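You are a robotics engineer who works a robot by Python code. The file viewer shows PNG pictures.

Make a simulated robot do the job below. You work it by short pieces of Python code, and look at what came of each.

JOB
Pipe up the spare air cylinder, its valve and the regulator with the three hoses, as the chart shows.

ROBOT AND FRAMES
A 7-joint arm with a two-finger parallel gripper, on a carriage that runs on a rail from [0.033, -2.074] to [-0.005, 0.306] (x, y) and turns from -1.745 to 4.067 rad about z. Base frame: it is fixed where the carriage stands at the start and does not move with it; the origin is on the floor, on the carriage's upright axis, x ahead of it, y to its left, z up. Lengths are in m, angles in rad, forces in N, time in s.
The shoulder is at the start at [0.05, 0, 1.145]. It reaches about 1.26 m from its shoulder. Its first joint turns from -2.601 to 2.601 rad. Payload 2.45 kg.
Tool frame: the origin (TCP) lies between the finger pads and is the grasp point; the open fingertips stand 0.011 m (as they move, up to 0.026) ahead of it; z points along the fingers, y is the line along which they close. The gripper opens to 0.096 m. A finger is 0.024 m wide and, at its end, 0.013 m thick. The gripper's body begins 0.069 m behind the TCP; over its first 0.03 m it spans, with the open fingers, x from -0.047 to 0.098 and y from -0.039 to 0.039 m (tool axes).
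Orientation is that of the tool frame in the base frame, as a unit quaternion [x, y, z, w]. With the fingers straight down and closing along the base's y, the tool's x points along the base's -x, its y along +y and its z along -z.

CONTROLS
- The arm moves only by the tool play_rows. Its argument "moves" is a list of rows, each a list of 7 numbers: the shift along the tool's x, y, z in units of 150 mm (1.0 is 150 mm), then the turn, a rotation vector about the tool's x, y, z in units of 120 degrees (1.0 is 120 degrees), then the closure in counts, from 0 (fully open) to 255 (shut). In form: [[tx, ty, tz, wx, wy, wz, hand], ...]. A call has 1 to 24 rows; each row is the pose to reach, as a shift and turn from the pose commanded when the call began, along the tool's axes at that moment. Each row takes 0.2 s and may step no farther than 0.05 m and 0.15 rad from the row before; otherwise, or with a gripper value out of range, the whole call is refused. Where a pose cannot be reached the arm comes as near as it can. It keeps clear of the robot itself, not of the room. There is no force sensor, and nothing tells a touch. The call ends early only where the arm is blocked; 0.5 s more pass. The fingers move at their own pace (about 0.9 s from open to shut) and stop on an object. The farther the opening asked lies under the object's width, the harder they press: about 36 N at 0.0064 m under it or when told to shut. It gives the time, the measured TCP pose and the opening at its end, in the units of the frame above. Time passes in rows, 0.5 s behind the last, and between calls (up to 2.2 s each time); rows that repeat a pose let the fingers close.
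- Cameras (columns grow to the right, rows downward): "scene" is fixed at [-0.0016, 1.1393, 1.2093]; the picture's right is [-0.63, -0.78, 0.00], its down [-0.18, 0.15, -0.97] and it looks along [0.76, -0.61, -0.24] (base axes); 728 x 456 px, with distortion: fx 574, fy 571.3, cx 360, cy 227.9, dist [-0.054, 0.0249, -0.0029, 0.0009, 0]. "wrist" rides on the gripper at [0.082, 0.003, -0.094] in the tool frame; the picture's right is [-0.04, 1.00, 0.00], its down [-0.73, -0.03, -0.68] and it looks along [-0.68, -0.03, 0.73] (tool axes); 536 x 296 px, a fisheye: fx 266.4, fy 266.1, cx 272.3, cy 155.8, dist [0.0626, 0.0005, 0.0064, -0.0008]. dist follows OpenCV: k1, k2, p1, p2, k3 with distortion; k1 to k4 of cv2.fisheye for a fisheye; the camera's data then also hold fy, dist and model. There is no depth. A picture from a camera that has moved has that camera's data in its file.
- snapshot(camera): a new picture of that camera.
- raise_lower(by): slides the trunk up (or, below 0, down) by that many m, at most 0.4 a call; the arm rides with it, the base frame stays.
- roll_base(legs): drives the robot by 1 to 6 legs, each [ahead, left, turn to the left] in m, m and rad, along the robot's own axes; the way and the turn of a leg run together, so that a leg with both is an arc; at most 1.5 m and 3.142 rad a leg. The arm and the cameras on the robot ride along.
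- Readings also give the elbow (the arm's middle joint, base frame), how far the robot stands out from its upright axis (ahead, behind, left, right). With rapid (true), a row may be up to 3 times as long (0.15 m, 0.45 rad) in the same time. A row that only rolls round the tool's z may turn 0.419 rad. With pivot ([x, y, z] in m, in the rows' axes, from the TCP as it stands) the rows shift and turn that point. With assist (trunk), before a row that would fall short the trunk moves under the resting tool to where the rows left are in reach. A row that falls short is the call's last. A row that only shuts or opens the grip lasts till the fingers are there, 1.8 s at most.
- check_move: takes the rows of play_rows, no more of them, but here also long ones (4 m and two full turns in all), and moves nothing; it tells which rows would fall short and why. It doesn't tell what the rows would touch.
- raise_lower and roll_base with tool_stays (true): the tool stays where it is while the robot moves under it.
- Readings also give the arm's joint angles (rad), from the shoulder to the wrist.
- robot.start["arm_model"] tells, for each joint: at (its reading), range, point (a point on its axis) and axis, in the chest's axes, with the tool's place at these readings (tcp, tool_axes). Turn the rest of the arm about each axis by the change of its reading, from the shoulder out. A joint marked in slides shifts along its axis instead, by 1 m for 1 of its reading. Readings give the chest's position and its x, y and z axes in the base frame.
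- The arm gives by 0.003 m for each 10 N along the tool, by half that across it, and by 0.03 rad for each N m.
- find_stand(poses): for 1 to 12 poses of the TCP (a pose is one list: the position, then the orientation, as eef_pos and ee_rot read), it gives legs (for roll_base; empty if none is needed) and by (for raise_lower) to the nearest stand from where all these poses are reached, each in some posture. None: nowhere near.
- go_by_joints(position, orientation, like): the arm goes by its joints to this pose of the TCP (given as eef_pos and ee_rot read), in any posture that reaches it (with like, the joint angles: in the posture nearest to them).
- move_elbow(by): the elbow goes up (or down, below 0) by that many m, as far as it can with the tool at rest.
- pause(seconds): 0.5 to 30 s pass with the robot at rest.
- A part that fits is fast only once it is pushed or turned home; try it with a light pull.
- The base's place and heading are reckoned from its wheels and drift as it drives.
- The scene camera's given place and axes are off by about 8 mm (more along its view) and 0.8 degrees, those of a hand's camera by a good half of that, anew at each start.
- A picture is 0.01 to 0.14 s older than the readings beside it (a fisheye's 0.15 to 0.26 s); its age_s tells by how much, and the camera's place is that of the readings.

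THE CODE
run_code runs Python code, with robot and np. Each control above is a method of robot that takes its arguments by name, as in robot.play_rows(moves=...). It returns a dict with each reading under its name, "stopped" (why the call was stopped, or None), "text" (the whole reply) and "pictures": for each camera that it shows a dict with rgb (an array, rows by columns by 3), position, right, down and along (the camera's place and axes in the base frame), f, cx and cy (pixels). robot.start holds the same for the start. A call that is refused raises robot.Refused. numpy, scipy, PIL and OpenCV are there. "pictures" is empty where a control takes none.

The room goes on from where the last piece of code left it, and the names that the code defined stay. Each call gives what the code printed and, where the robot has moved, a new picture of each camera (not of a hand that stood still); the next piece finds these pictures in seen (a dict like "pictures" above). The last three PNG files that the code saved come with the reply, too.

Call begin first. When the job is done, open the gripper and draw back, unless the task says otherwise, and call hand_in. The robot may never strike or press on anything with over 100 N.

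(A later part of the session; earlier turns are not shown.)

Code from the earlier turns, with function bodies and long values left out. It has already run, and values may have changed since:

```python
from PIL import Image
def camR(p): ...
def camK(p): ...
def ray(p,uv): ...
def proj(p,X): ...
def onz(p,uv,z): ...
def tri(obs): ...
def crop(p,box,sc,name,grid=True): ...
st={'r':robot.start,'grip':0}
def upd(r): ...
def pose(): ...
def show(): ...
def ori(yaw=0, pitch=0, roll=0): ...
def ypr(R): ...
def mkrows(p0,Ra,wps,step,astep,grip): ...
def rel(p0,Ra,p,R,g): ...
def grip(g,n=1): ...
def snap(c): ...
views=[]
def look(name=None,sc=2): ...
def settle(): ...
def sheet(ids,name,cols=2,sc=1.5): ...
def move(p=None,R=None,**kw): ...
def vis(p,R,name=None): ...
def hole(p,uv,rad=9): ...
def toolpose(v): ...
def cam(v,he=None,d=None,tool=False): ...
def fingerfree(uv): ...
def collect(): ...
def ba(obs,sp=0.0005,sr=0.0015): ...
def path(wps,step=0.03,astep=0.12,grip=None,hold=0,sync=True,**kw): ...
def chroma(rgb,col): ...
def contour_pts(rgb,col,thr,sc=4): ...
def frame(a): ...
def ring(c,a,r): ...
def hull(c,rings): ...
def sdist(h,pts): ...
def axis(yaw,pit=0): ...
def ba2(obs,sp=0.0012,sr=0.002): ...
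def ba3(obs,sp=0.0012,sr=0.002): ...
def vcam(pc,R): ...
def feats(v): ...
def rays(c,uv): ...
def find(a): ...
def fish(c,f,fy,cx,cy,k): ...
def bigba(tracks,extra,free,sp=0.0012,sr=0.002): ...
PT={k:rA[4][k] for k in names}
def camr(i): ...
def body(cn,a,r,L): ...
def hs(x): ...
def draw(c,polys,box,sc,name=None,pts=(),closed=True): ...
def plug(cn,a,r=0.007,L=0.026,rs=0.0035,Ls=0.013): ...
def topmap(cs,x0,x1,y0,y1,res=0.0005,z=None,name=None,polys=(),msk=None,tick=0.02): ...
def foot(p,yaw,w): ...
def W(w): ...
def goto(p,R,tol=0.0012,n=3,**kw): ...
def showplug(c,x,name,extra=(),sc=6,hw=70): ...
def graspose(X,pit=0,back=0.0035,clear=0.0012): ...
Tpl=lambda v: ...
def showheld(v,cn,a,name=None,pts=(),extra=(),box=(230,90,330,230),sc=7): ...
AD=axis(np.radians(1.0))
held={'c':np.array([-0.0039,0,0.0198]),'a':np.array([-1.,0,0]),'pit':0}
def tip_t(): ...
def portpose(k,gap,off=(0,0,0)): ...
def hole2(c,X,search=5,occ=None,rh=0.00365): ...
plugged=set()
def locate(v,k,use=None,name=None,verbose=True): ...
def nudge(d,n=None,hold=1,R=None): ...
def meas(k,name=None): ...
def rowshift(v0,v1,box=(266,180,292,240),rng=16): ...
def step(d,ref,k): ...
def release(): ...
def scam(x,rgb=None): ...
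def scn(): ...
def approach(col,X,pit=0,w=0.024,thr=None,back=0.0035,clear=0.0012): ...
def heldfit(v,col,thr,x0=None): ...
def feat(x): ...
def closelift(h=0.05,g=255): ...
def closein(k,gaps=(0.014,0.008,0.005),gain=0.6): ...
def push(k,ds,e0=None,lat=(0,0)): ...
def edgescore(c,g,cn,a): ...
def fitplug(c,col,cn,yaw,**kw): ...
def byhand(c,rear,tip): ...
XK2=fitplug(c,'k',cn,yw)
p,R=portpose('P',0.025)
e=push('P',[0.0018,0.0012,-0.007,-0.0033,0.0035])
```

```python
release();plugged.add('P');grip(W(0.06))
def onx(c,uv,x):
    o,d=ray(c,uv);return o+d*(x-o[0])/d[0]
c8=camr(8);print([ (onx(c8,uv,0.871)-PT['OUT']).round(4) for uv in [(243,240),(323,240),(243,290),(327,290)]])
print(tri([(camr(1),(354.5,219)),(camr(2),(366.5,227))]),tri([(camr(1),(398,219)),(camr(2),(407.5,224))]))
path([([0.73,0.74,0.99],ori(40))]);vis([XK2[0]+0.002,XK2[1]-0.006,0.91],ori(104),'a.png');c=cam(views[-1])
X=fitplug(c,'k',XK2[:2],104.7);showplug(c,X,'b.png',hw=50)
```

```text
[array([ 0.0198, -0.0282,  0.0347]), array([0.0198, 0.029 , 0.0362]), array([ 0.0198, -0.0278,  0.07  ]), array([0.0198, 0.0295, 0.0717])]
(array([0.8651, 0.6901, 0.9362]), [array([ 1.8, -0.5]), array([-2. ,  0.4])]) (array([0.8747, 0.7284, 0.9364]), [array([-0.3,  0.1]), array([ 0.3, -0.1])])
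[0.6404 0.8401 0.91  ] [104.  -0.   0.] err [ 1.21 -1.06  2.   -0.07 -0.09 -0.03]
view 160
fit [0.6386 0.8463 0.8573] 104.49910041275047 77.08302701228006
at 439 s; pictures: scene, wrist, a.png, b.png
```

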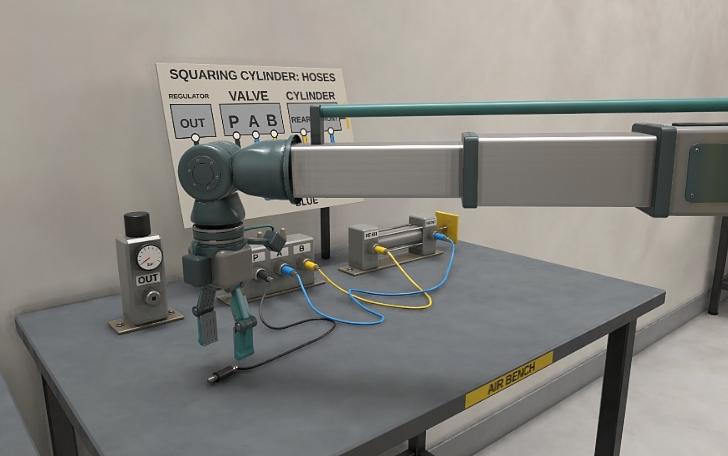

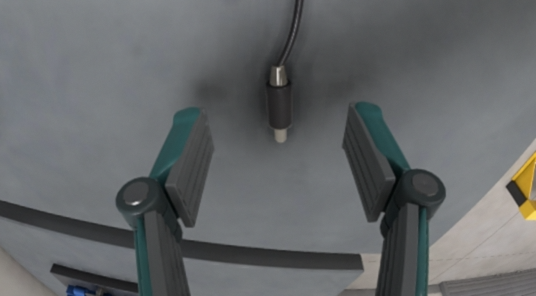

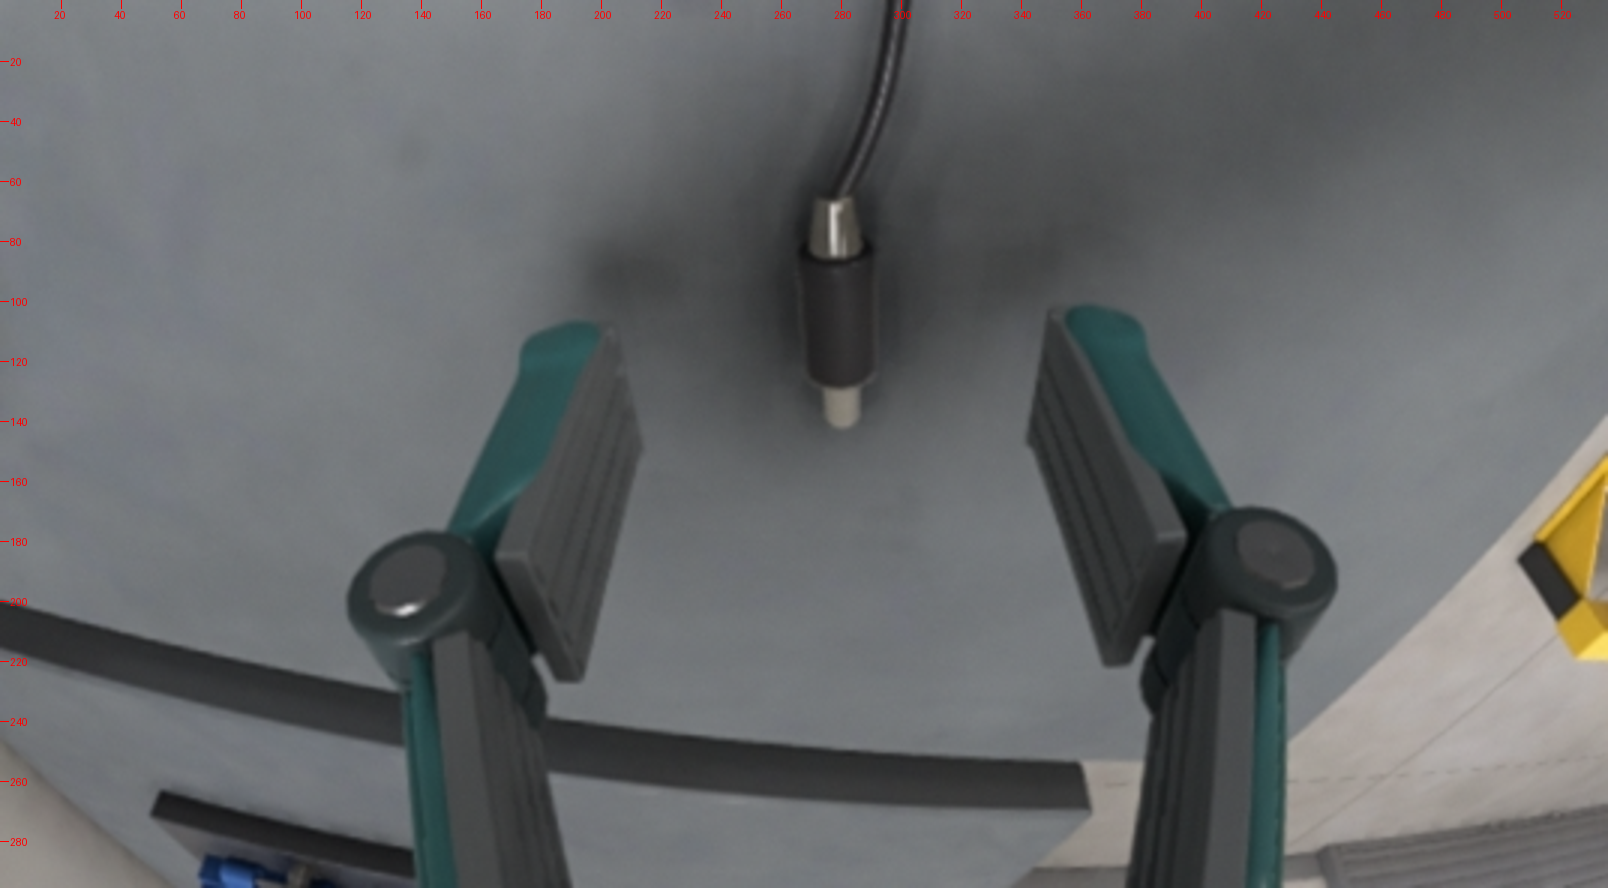

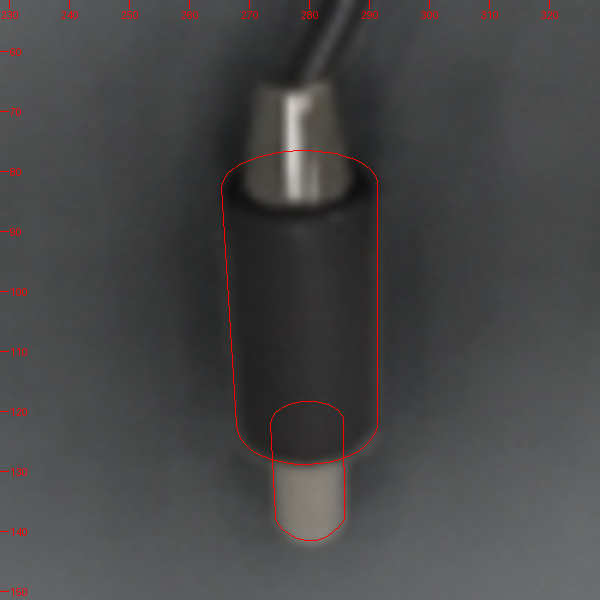

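```python
X=approach('k',X,w=0.021,clear=0.0018,back=0.005)
closelift()
```

```text
view 161
fit [0.6379 0.8459 0.8573] 104.36091807223741 105.55846857437857
t 443.7 p [0.6408 0.8401 0.8947] ypr [104.95   0.07  -0.09] w 0.021 q [-0.754, 1.531, 0.178, 0.178, -0.002, -1.531, -1.077]
view 162
t 445.3 p [0.6393 0.841  0.8789] ypr [104.38  -0.     0.  ] w 0.021 q [-0.757, 1.51, 0.178, 0.178, -0.002, -1.51, -1.066]
fit [0.6388 0.8462 0.8573] 104.3302874347562 111.53692152969522
in tool [-0.0054 -0.0002  0.0218] [-1.     -0.0004 -0.0001]
t 446.7 p [0.6388 0.8404 0.8773] ypr [104.38  -0.     0.  ] w 0.0137 q [-0.757, 1.51, 0.178, 0.178, -0.002, -1.51, -1.066]
view 163
t 448.4 p [0.6382 0.8417 0.8849] ypr [104.38  -0.     0.  ] w 0.0137 q [-0.757, 1.518, 0.178, 0.178, -0.002, -1.518, -1.065]
view 164
t 450.7 p [0.6377 0.8421 0.928 ] ypr [104.38  -0.     0.  ] w 0.0137 q [-0.759, 1.571, 0.176, 0.176, -0.002, -1.571, -1.063]
view 165
at 451 s; pictures: scene, wrist, a.png, b.png
```

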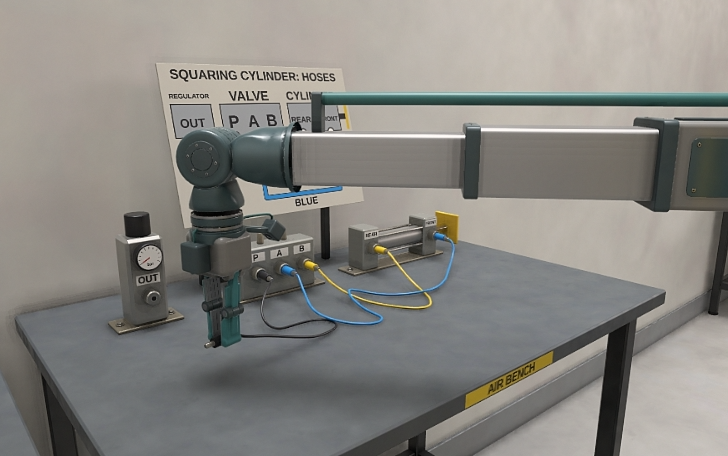

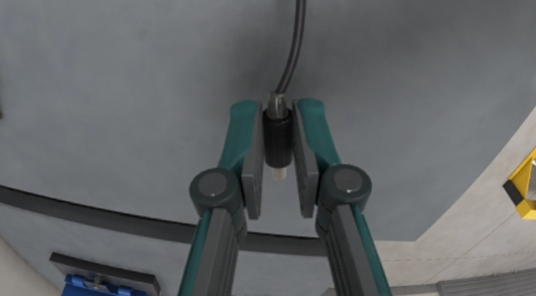

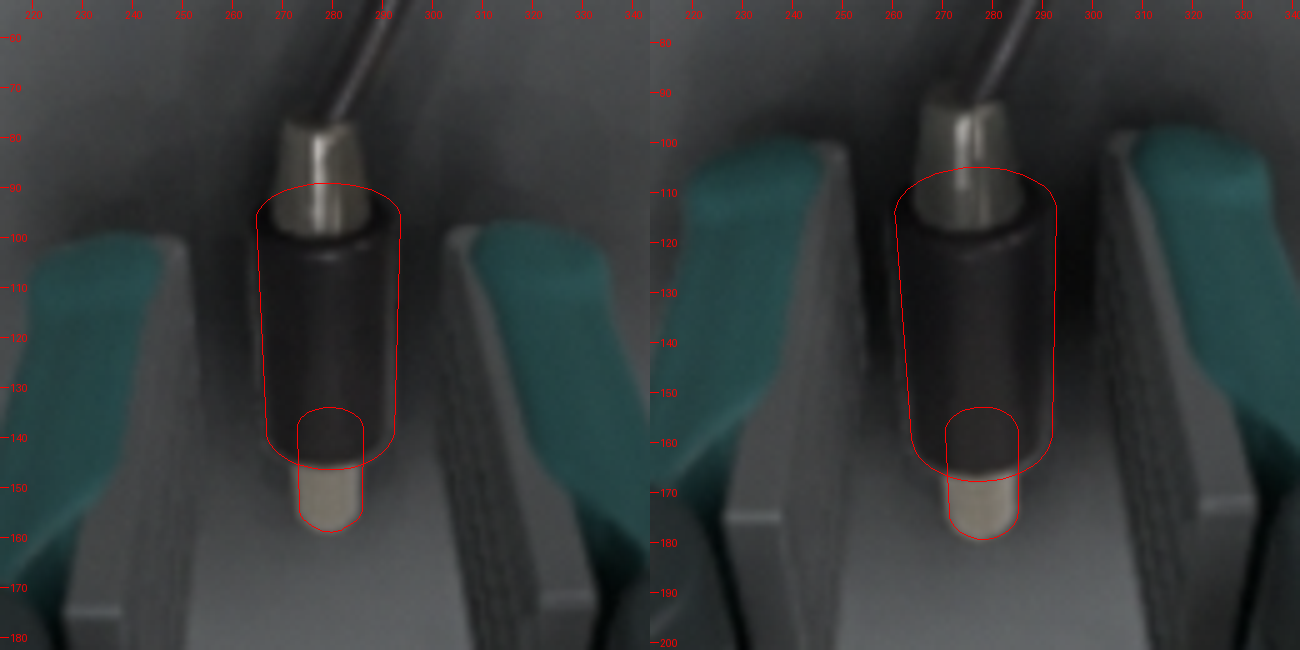

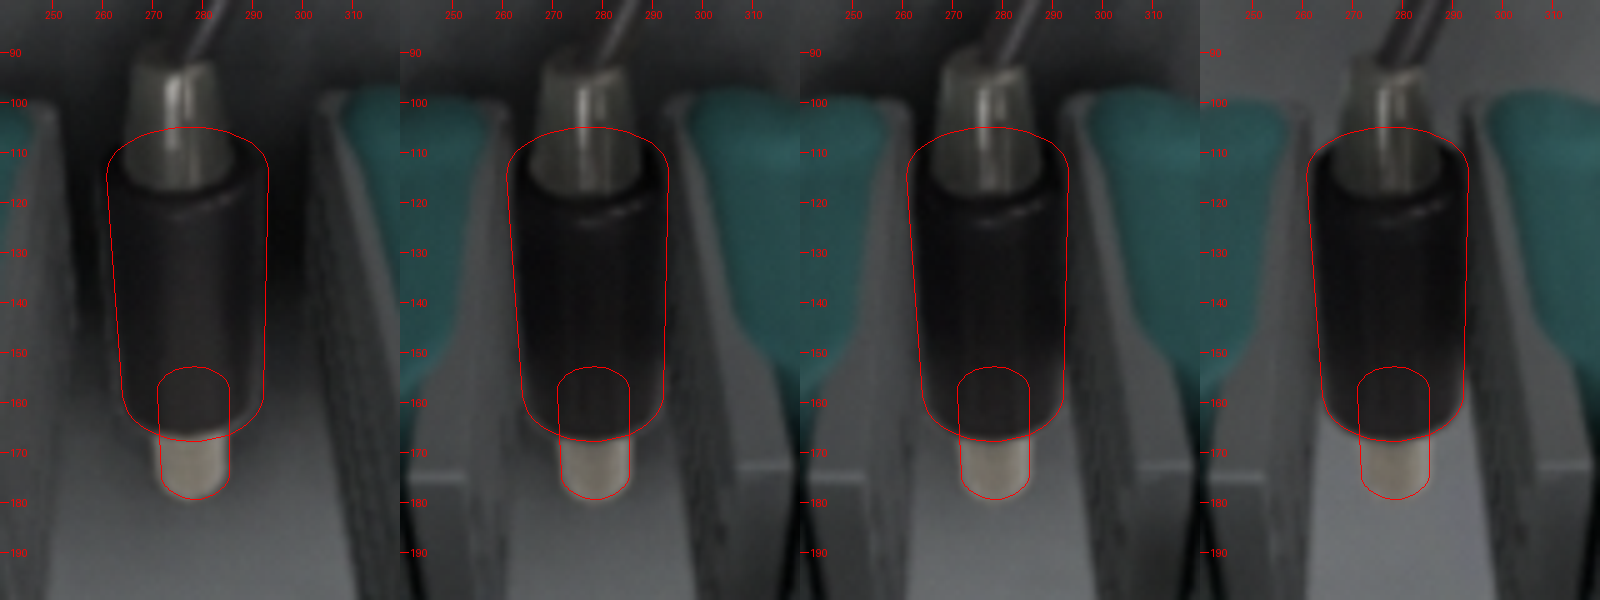

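```python
held['c']=np.array([-0.0047,0,0.0208]);held['a']=np.array([-1.,0,0])
def portpose(k,gap,off=(0,0,0),roll=0):
    R=ori(1.0,0,roll);return PT[k]+np.array(off)-AD*gap-R.apply(tip_t()),R
p1,R1=portpose('OUT',0.10,(0,0,0.03))
path([([0.68,0.85,0.96],ori(55)),(p1,R1)],step=0.015,astep=0.1,hold=1)
p0,Ra=pose();ps=[portpose('OUT',0.09,(0,0,0.02),50),portpose('OUT',0.025,roll=50),portpose('OUT',-0.02,roll=50)]
print(robot.check_move(moves=[rel(p0,Ra,p,R,255) for p,R in ps])['text'])
path([ps[0]],step=0.015,astep=0.08,hold=1);settle();show();look('a.png',2)
```

```text
every row is in reach
t 458.2 p [0.7309 0.8404 0.9395] ypr [ 1.18  0.17 49.95] w 0.0137 q [-0.518, 1.487, 0.168, 0.168, 0.833, -1.138, 0.267]
view 166
at 458 s; pictures: scene, wrist, a.png
```

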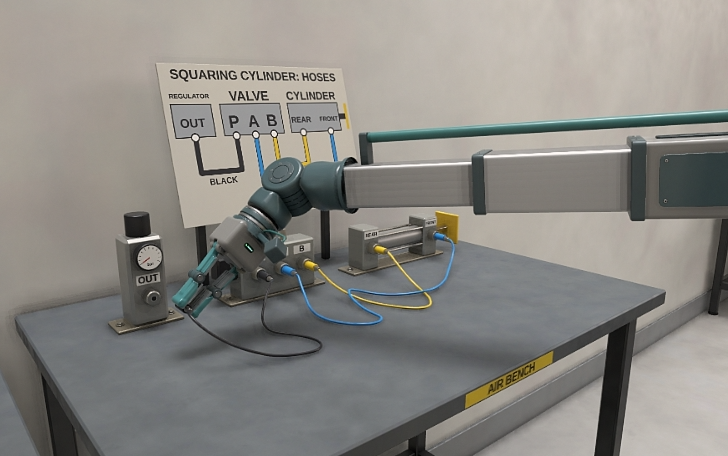

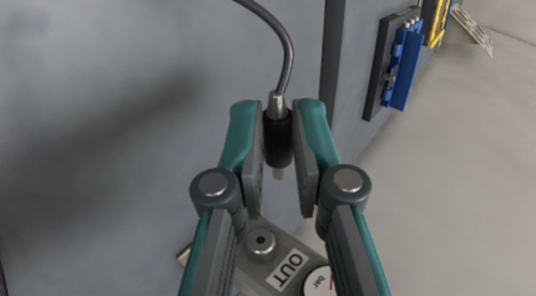

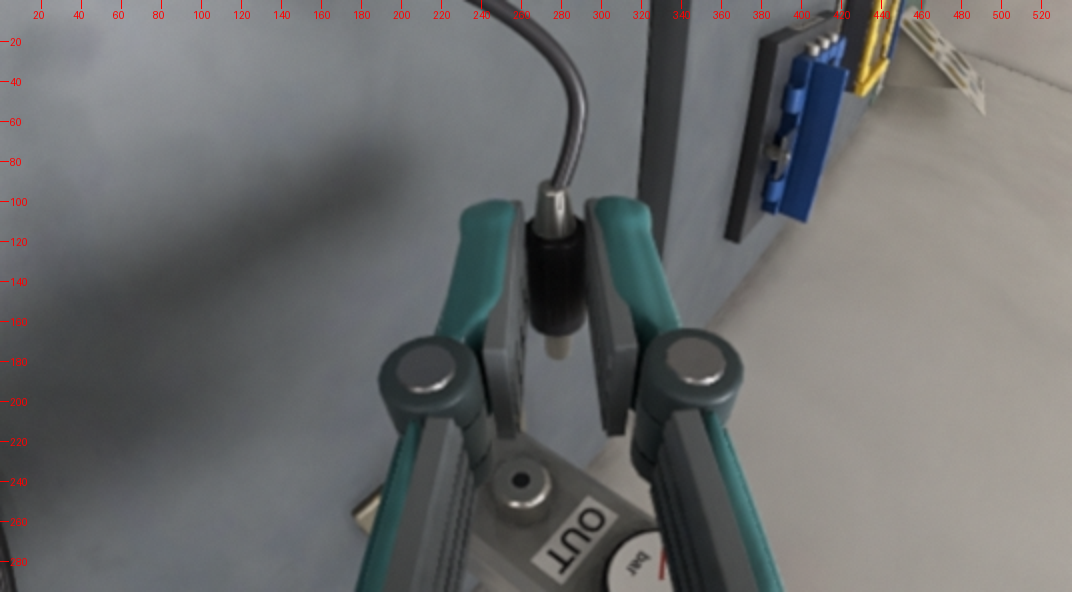

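```python
p,R=portpose('OUT',0.05,roll=50);move(p,R,step=0.012)
p,R=portpose('OUT',0.025,roll=50);goto(p,R,step=0.008);e=closein('OUT');show()
crop(scn(),(100,130,380,350),4,'b.png',False)
```

```text
view 167
OUT tip-port (along,left,up) mm [-25.06   0.     0.9 ] axis yaw,pit [0.28 0.49] corr [-0.2  0.2 -0.2 -0.   0.1  0.1] [('OUT', np.float64(0.85))] res 0.1
view 168
OUT tip-port (along,left,up) mm [-15.12   0.77   0.87] axis yaw,pit [0.29 0.46] corr [ 0.2 -0.2  0.3  0.  -0.1 -0.1] [('OUT', np.float64(0.86))] res 0.0
view 169
OUT tip-port (along,left,up) mm [-6.67 -1.06  1.71] axis yaw,pit [0.27 0.47] corr [ 0.3  0.3  1.   0.1 -0.3  0. ] [('OUT', np.float64(0.87))] res 0.1
view 170
OUT tip-port (along,left,up) mm [-5.1   0.34  0.22] axis yaw,pit [0.26 0.43] corr [-0.1  0.1 -0.1 -0.   0.   0. ] [('OUT', np.float64(0.89))] res 0.0
t 467.1 p [0.8151 0.8429 0.9185] ypr [ 1.29  0.48 50.31] w 0.0137 q [-0.473, 1.47, 0.206, 0.206, 0.853, -1.157, 0.213]
at 467 s; pictures: scene, wrist, a.png, b.png
```

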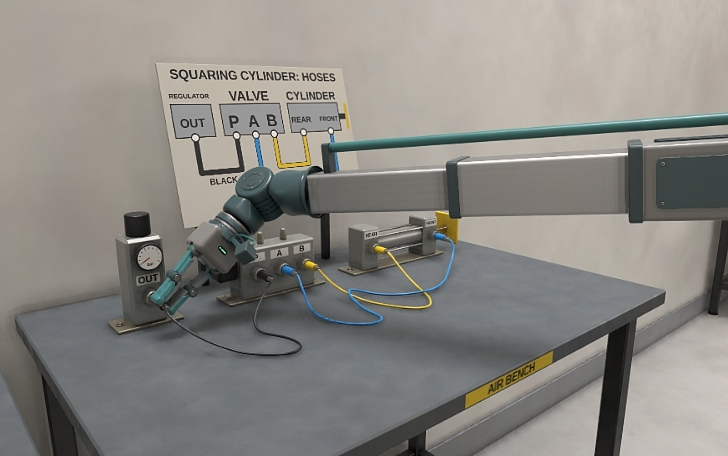

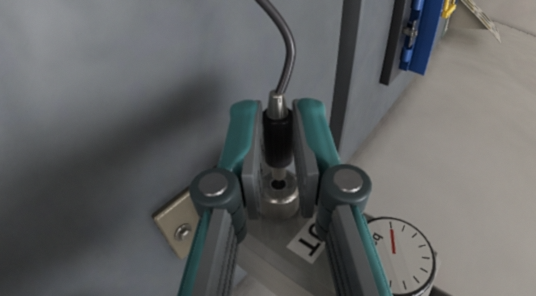

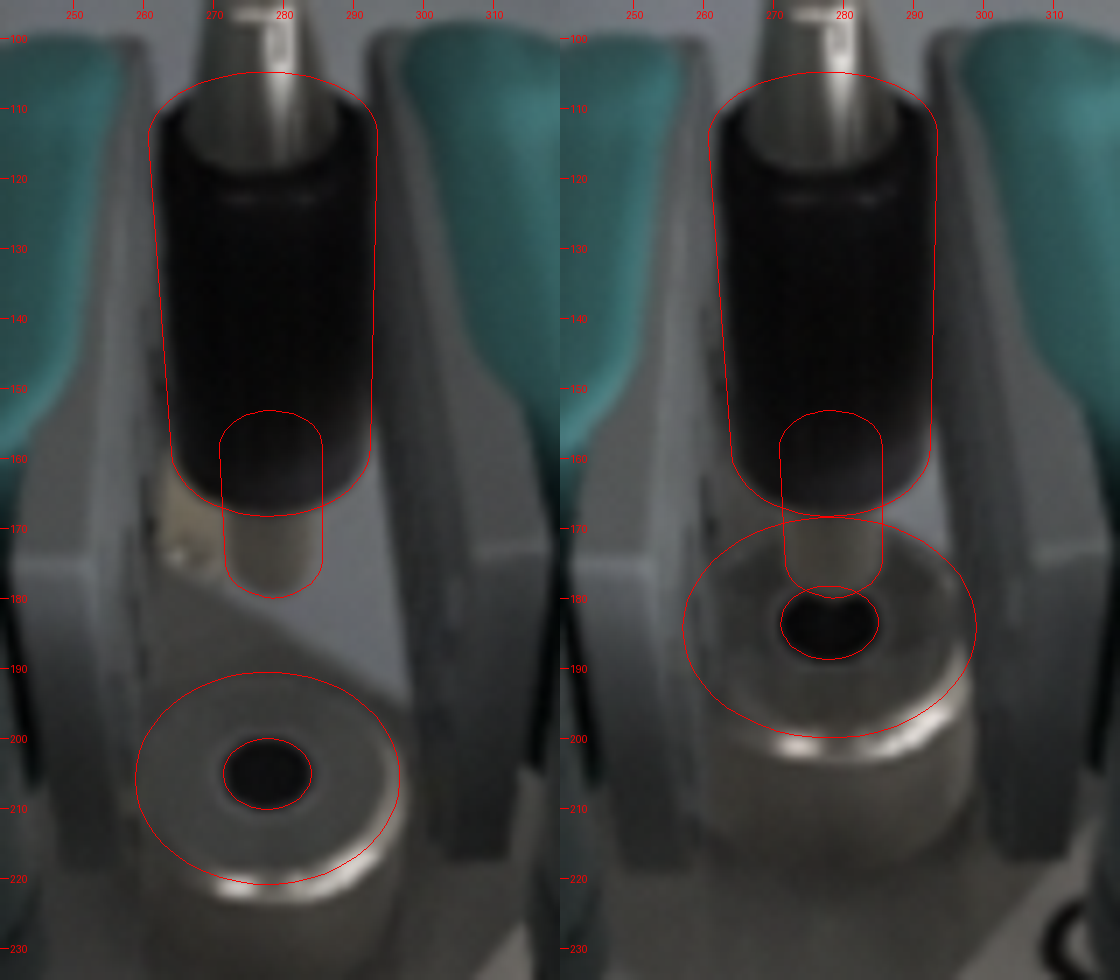

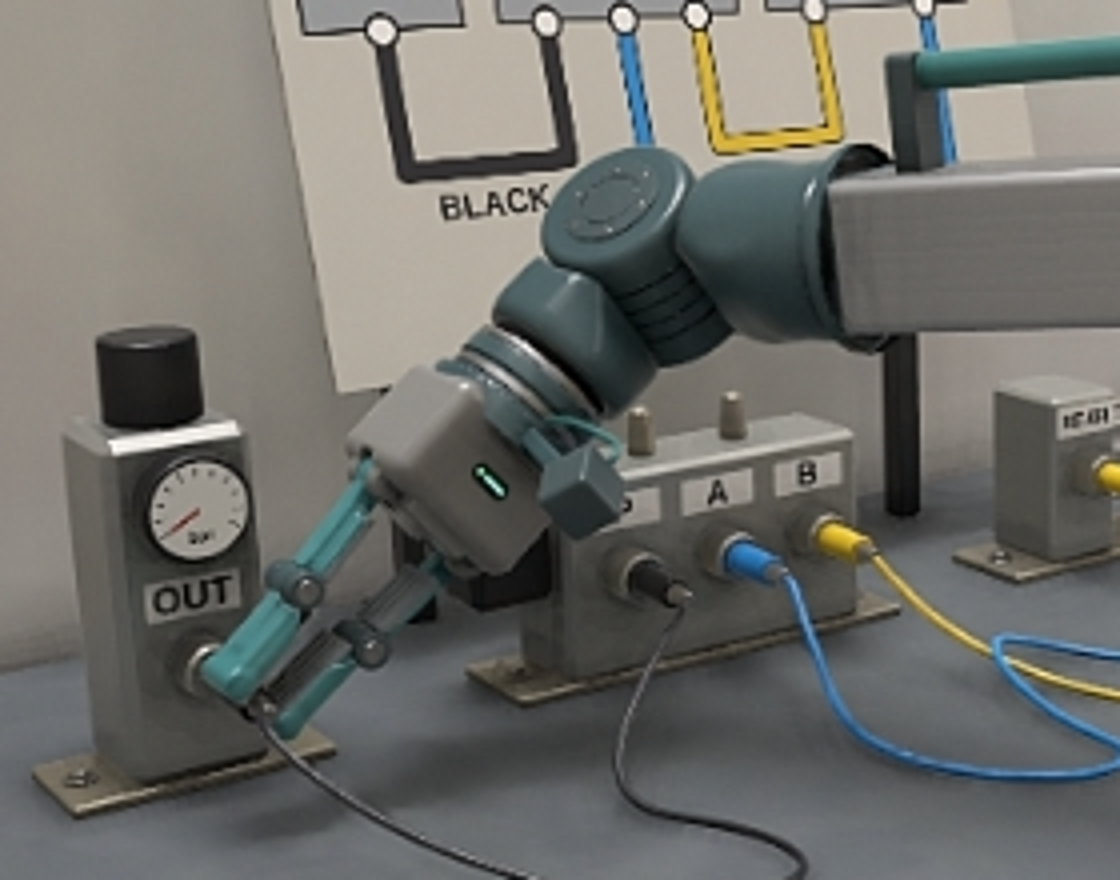

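```python
S=scn()
sil=[tri([(camr(1),a),(camr(2),b),(S,s_)]) for a,b,s_ in (((230,276),(228,277),(283,228)),((290.5,275.5),(291,276.5),(259.7,232)))];print(sil)
p,R=pose();wc=p+R.apply([0,0,-0.2166]);zt=R.apply([0,0,1]);ad=wc-np.array([-0.005+0.05*np.cos(.473),0.2823+0.05*np.sin(.473),1.1445]);ad/=np.linalg.norm(ad);ax=np.cross(ad,zt);ax/=np.linalg.norm(ax);print(wc,ax)
for X_,_ in sil:
    d=X_-(wc+AD*0.019);print('along axis',d@ax,'radial',np.linalg.norm(d-ax*(d@ax)),'dist',np.linalg.norm(d))
draw(S,[proj(S,ring(wc+ax*t,ax,0.038)) for t in(-0.052,0.052)],(190,140,330,280),6,'a.png')
```

```text
[(array([0.8975, 0.5898, 0.9716]), [array([-0.4, -0.3]), array([0.1, 0.5]), array([-0.2,  0.1])]), (array([0.8979, 0.6393, 0.9715]), [array([-0.1, -0.3]), array([0. , 0.2]), array([-0., -0.])])]
[0.8177 0.6763 1.0568] [-0.2119  0.6223  0.7536]
along axis -0.13110902805534952 radial 0.036032433374096944 dist 0.13597026694272965
along axis -0.10043118271041784 radial 0.04816749069222033 dist 0.11138460225811495
at 467 s; pictures: a.png
```

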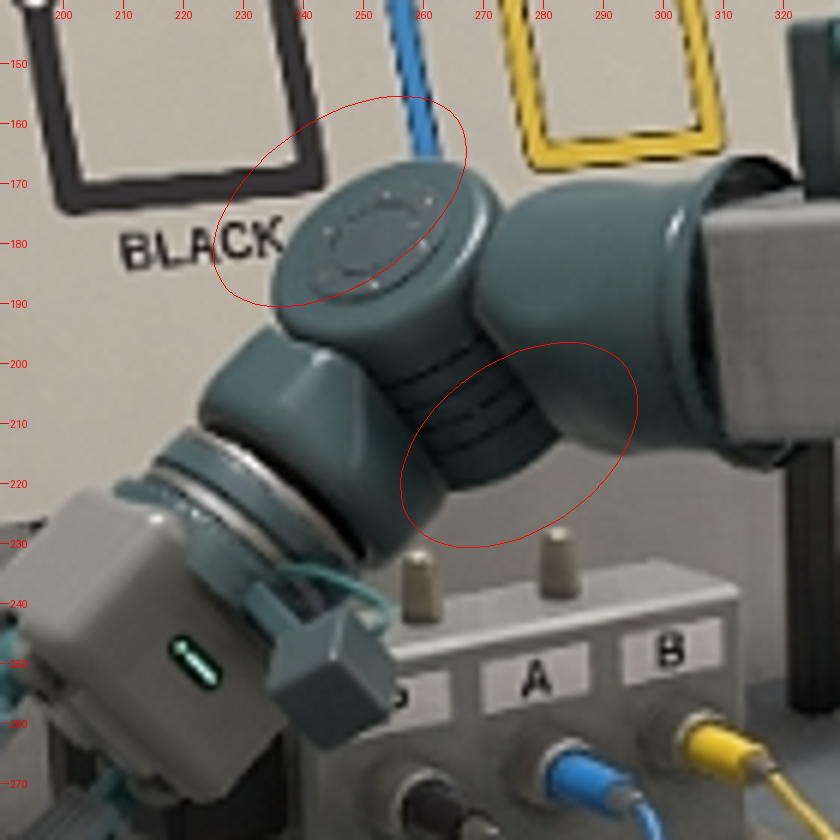

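```python
st['cmd']=e[0];e=push('OUT',[0.004,0.004,0.004])
```

```text
view 171
cmd depth -1.1 est [ 1.2  0.9 -0.5] [ 1.29  0.48 50.31] chest 0.0 plug px [0. 0. 1.] port px [-0.5   -6.125  0.98 ] w 0.0137
view 172
cmd depth 2.9 est [ 2.9 -0.5  0.7] [ 1.34  0.38 50.15] chest 0.0002 plug px [ 0.    -0.125  1.   ] port px [  0.5   -10.375   0.96 ] w 0.0137
view 173
cmd depth 6.9 est [5.7 0.1 0.6] [ 1.29  0.22 50.16] chest 0.0002 plug px [ 0.    -0.125  1.   ] port px [  0.625 -14.75    0.91 ] w 0.0137
at 472 s; pictures: scene, wrist, a.png
```

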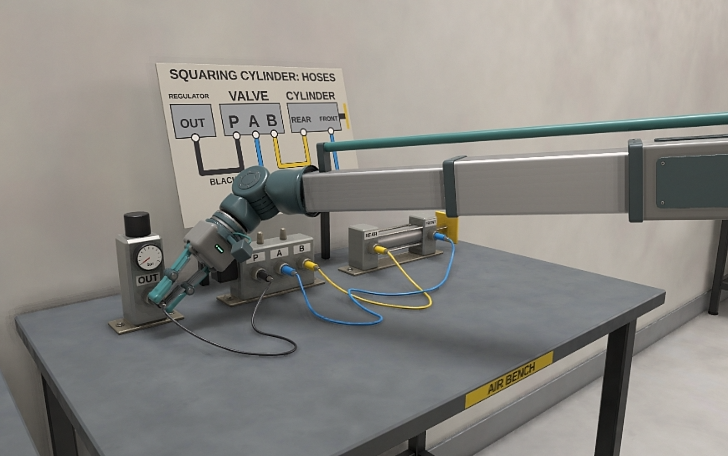

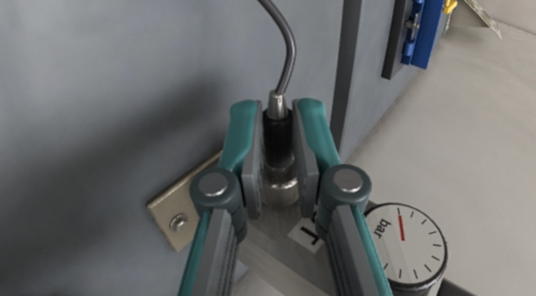

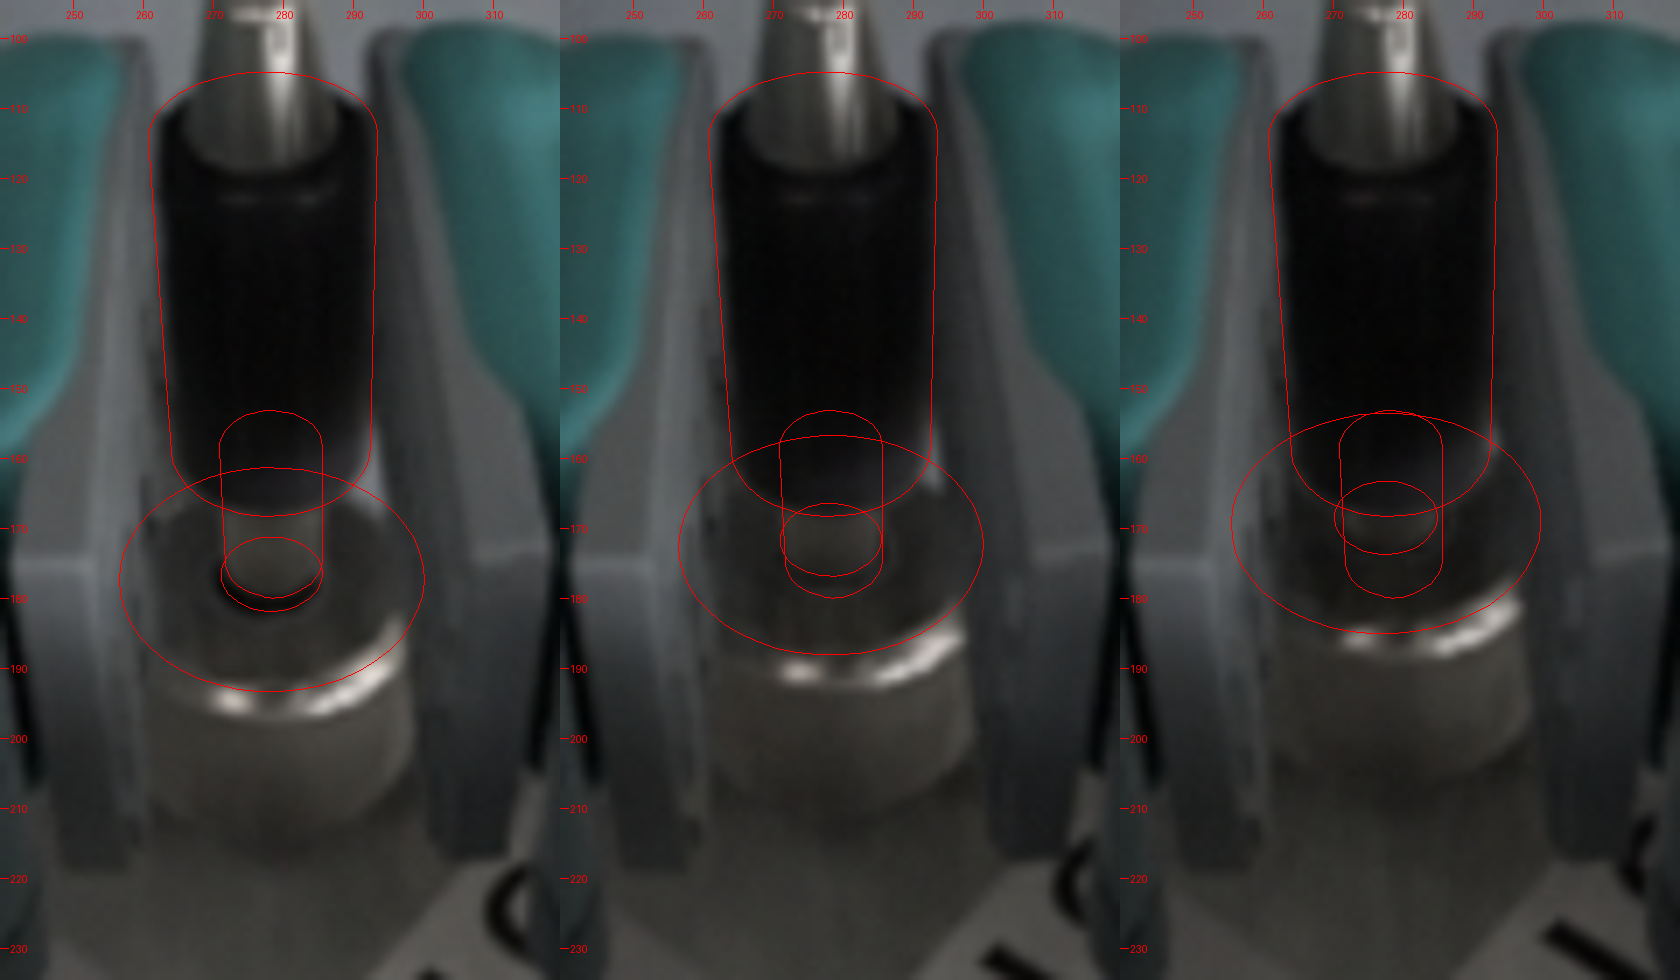

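```python
e=push('OUT',[0.0045,0.0035,0.002])
```

```text
view 174
cmd depth 11.4 est [ 8.2 -0.7 -0.5] [ 1.54 -0.04 50.06] chest 0.0005 plug px [0. 0. 1.] port px [-0.125 -1.5    0.99 ] w 0.0137
view 175
cmd depth 14.9 est [11.6 -0.6  1. ] [ 1.64  0.01 50.16] chest 0.0006 plug px [0. 0. 1.] port px [-0.125 -5.875  0.97 ] w 0.0137
view 176
cmd depth 16.9 est [12.9 -0.   1. ] [ 1.64  0.01 50.16] chest 0.0006 plug px [ 0.    -0.125  1.   ] port px [ 0.   -7.5   0.97] w 0.0137
at 476 s; pictures: scene, wrist, a.png
```

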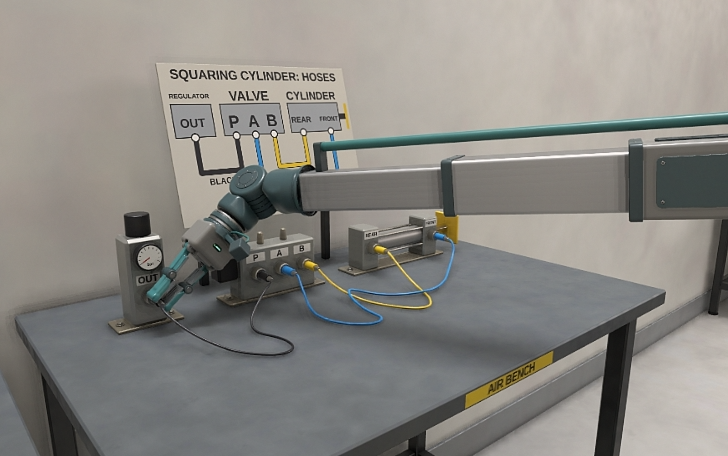

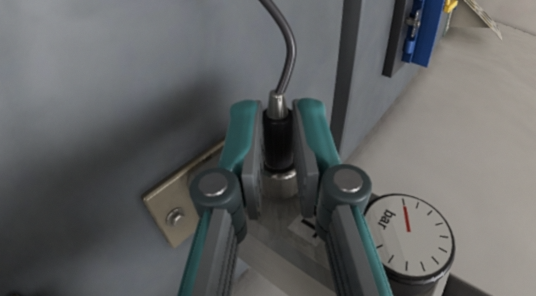

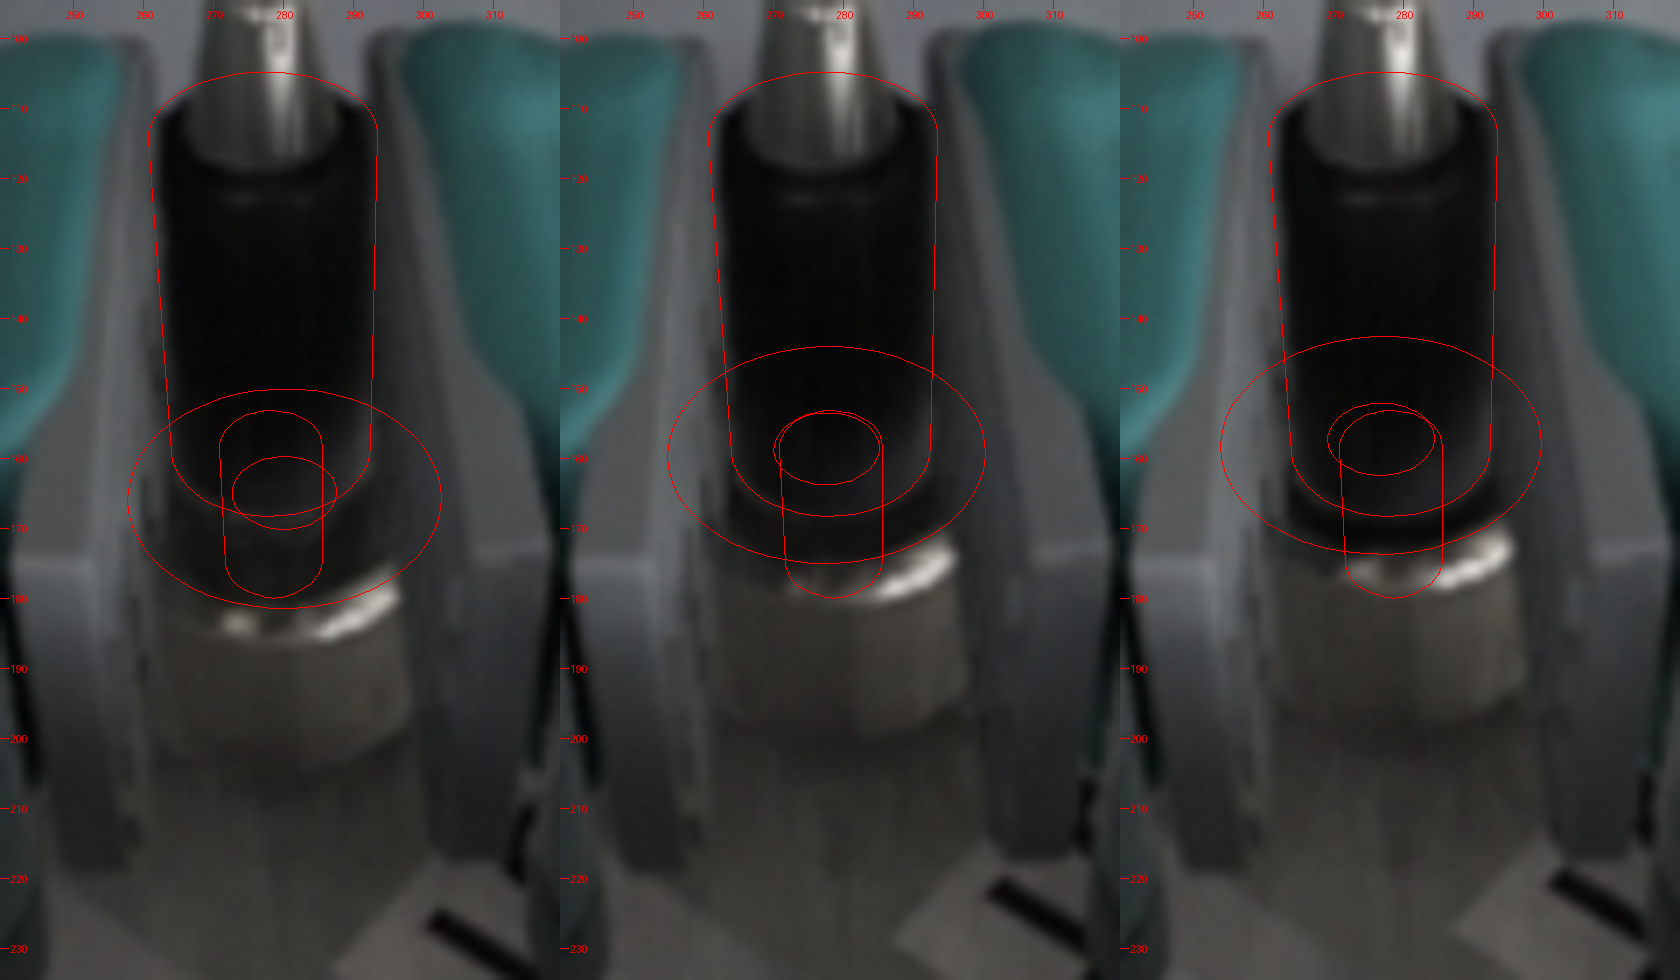

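```python
e=push('OUT',[0.0016,0.001,-0.0065,-0.0033,0.0035])
```

```text
view 177
cmd depth 18.5 est [12.9  0.1  0.2] [ 1.69 -0.1  50.16] chest 0.0009 plug px [0. 0. 1.] port px [-0.125 -0.125  0.99 ] w 0.0137
view 178
cmd depth 19.5 est [12.9  0.1  0.2] [ 1.69 -0.1  50.16] chest 0.001 plug px [0. 0. 1.] port px [-0.125 -0.125  0.99 ] w 0.0137
view 179
cmd depth 13.0 est [12.6  0.   0.3] [ 1.24  0.33 50.2 ] chest 0.0001 plug px [0. 0. 1.] port px [ 0.    -0.125  1.   ] w 0.0137
view 180
cmd depth 9.7 est [13.5  0.1  0.6] [ 0.94  0.69 50.31] chest -0.0001 plug px [ 0.    -0.125  1.   ] port px [ 0.    -0.125  1.   ] w 0.0137
view 181
cmd depth 13.2 est [13.  -0.1  0.5] [ 1.14  0.54 50.31] chest 0.0003 plug px [0. 0. 1.] port px [ 0.    -0.125  0.99 ] w 0.0137
at 482 s; pictures: scene, wrist, a.png
```

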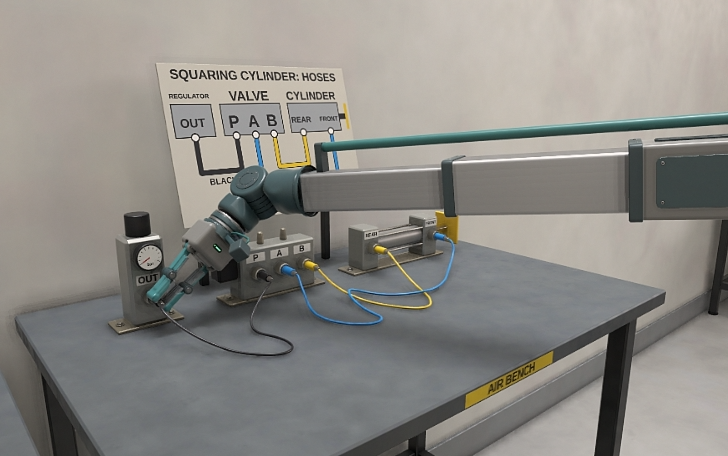

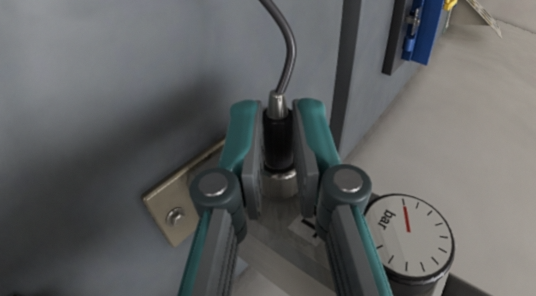

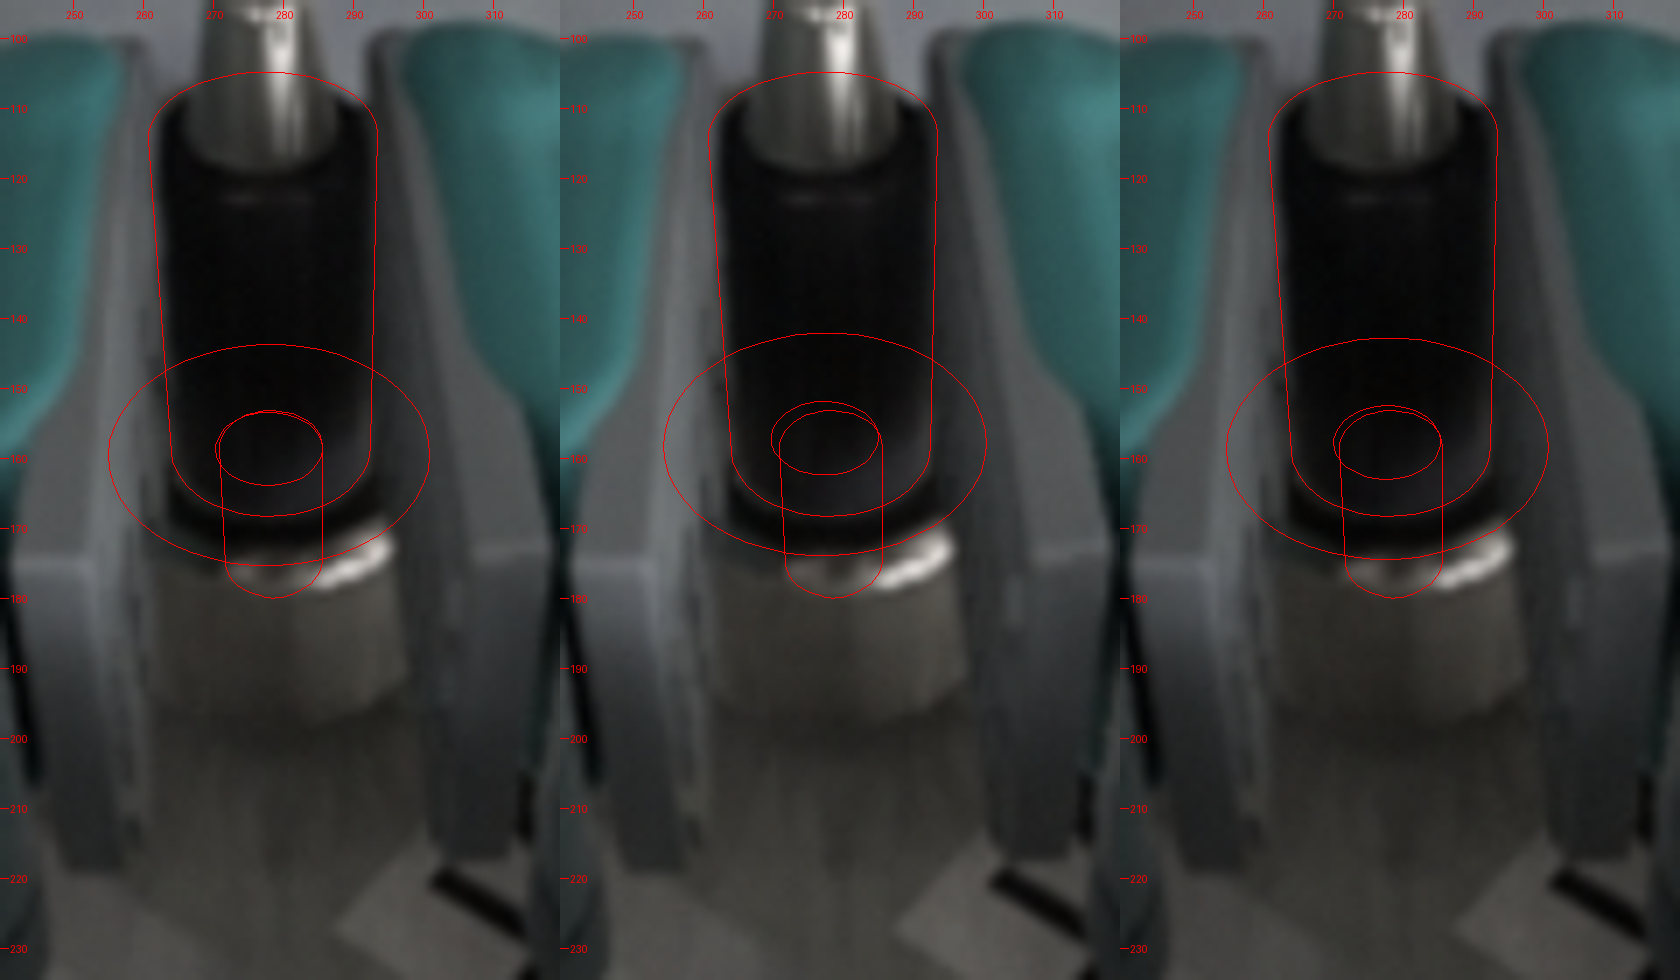

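```python
grip(W(0.028),2);p,R=pose()
path([(p+[-0.004,0,0],R),(p-R.apply([0,0,0.025])+[-0.012,0,0],R),(p-R.apply([0,0,0.035])+[-0.09,0,0.03],R),([0.72,0.82,0.99],ori(1,0,0))],step=0.012,astep=0.1)
plugged.add('OUT');grip(W(0.07))
chk={}
for k in ['OUT','P','A','B','REAR','FRONT']:
    goto(PT[k]+[-0.075 if k=='OUT' else -0.05,0,0.06],ori(1,-12 if k!='OUT' else -5));settle();v=look();chk[k]=len(views)-1
ims=[]
for k,i in chk.items():
    c=cam(views[i]);u=proj(c,PT[k])[0].astype(int);ims.append(np.array(crop(c,(u[0]-35,u[1]-70,u[0]+35,u[1]+40),7,None,False)))
Image.fromarray(np.vstack([np.hstack(ims[:3]),np.hstack(ims[3:])])).save('a.png')
```

```text
view 182
view 183
view 184
view 185
view 186
view 187
at 508 s; pictures: scene, wrist, a.png
```

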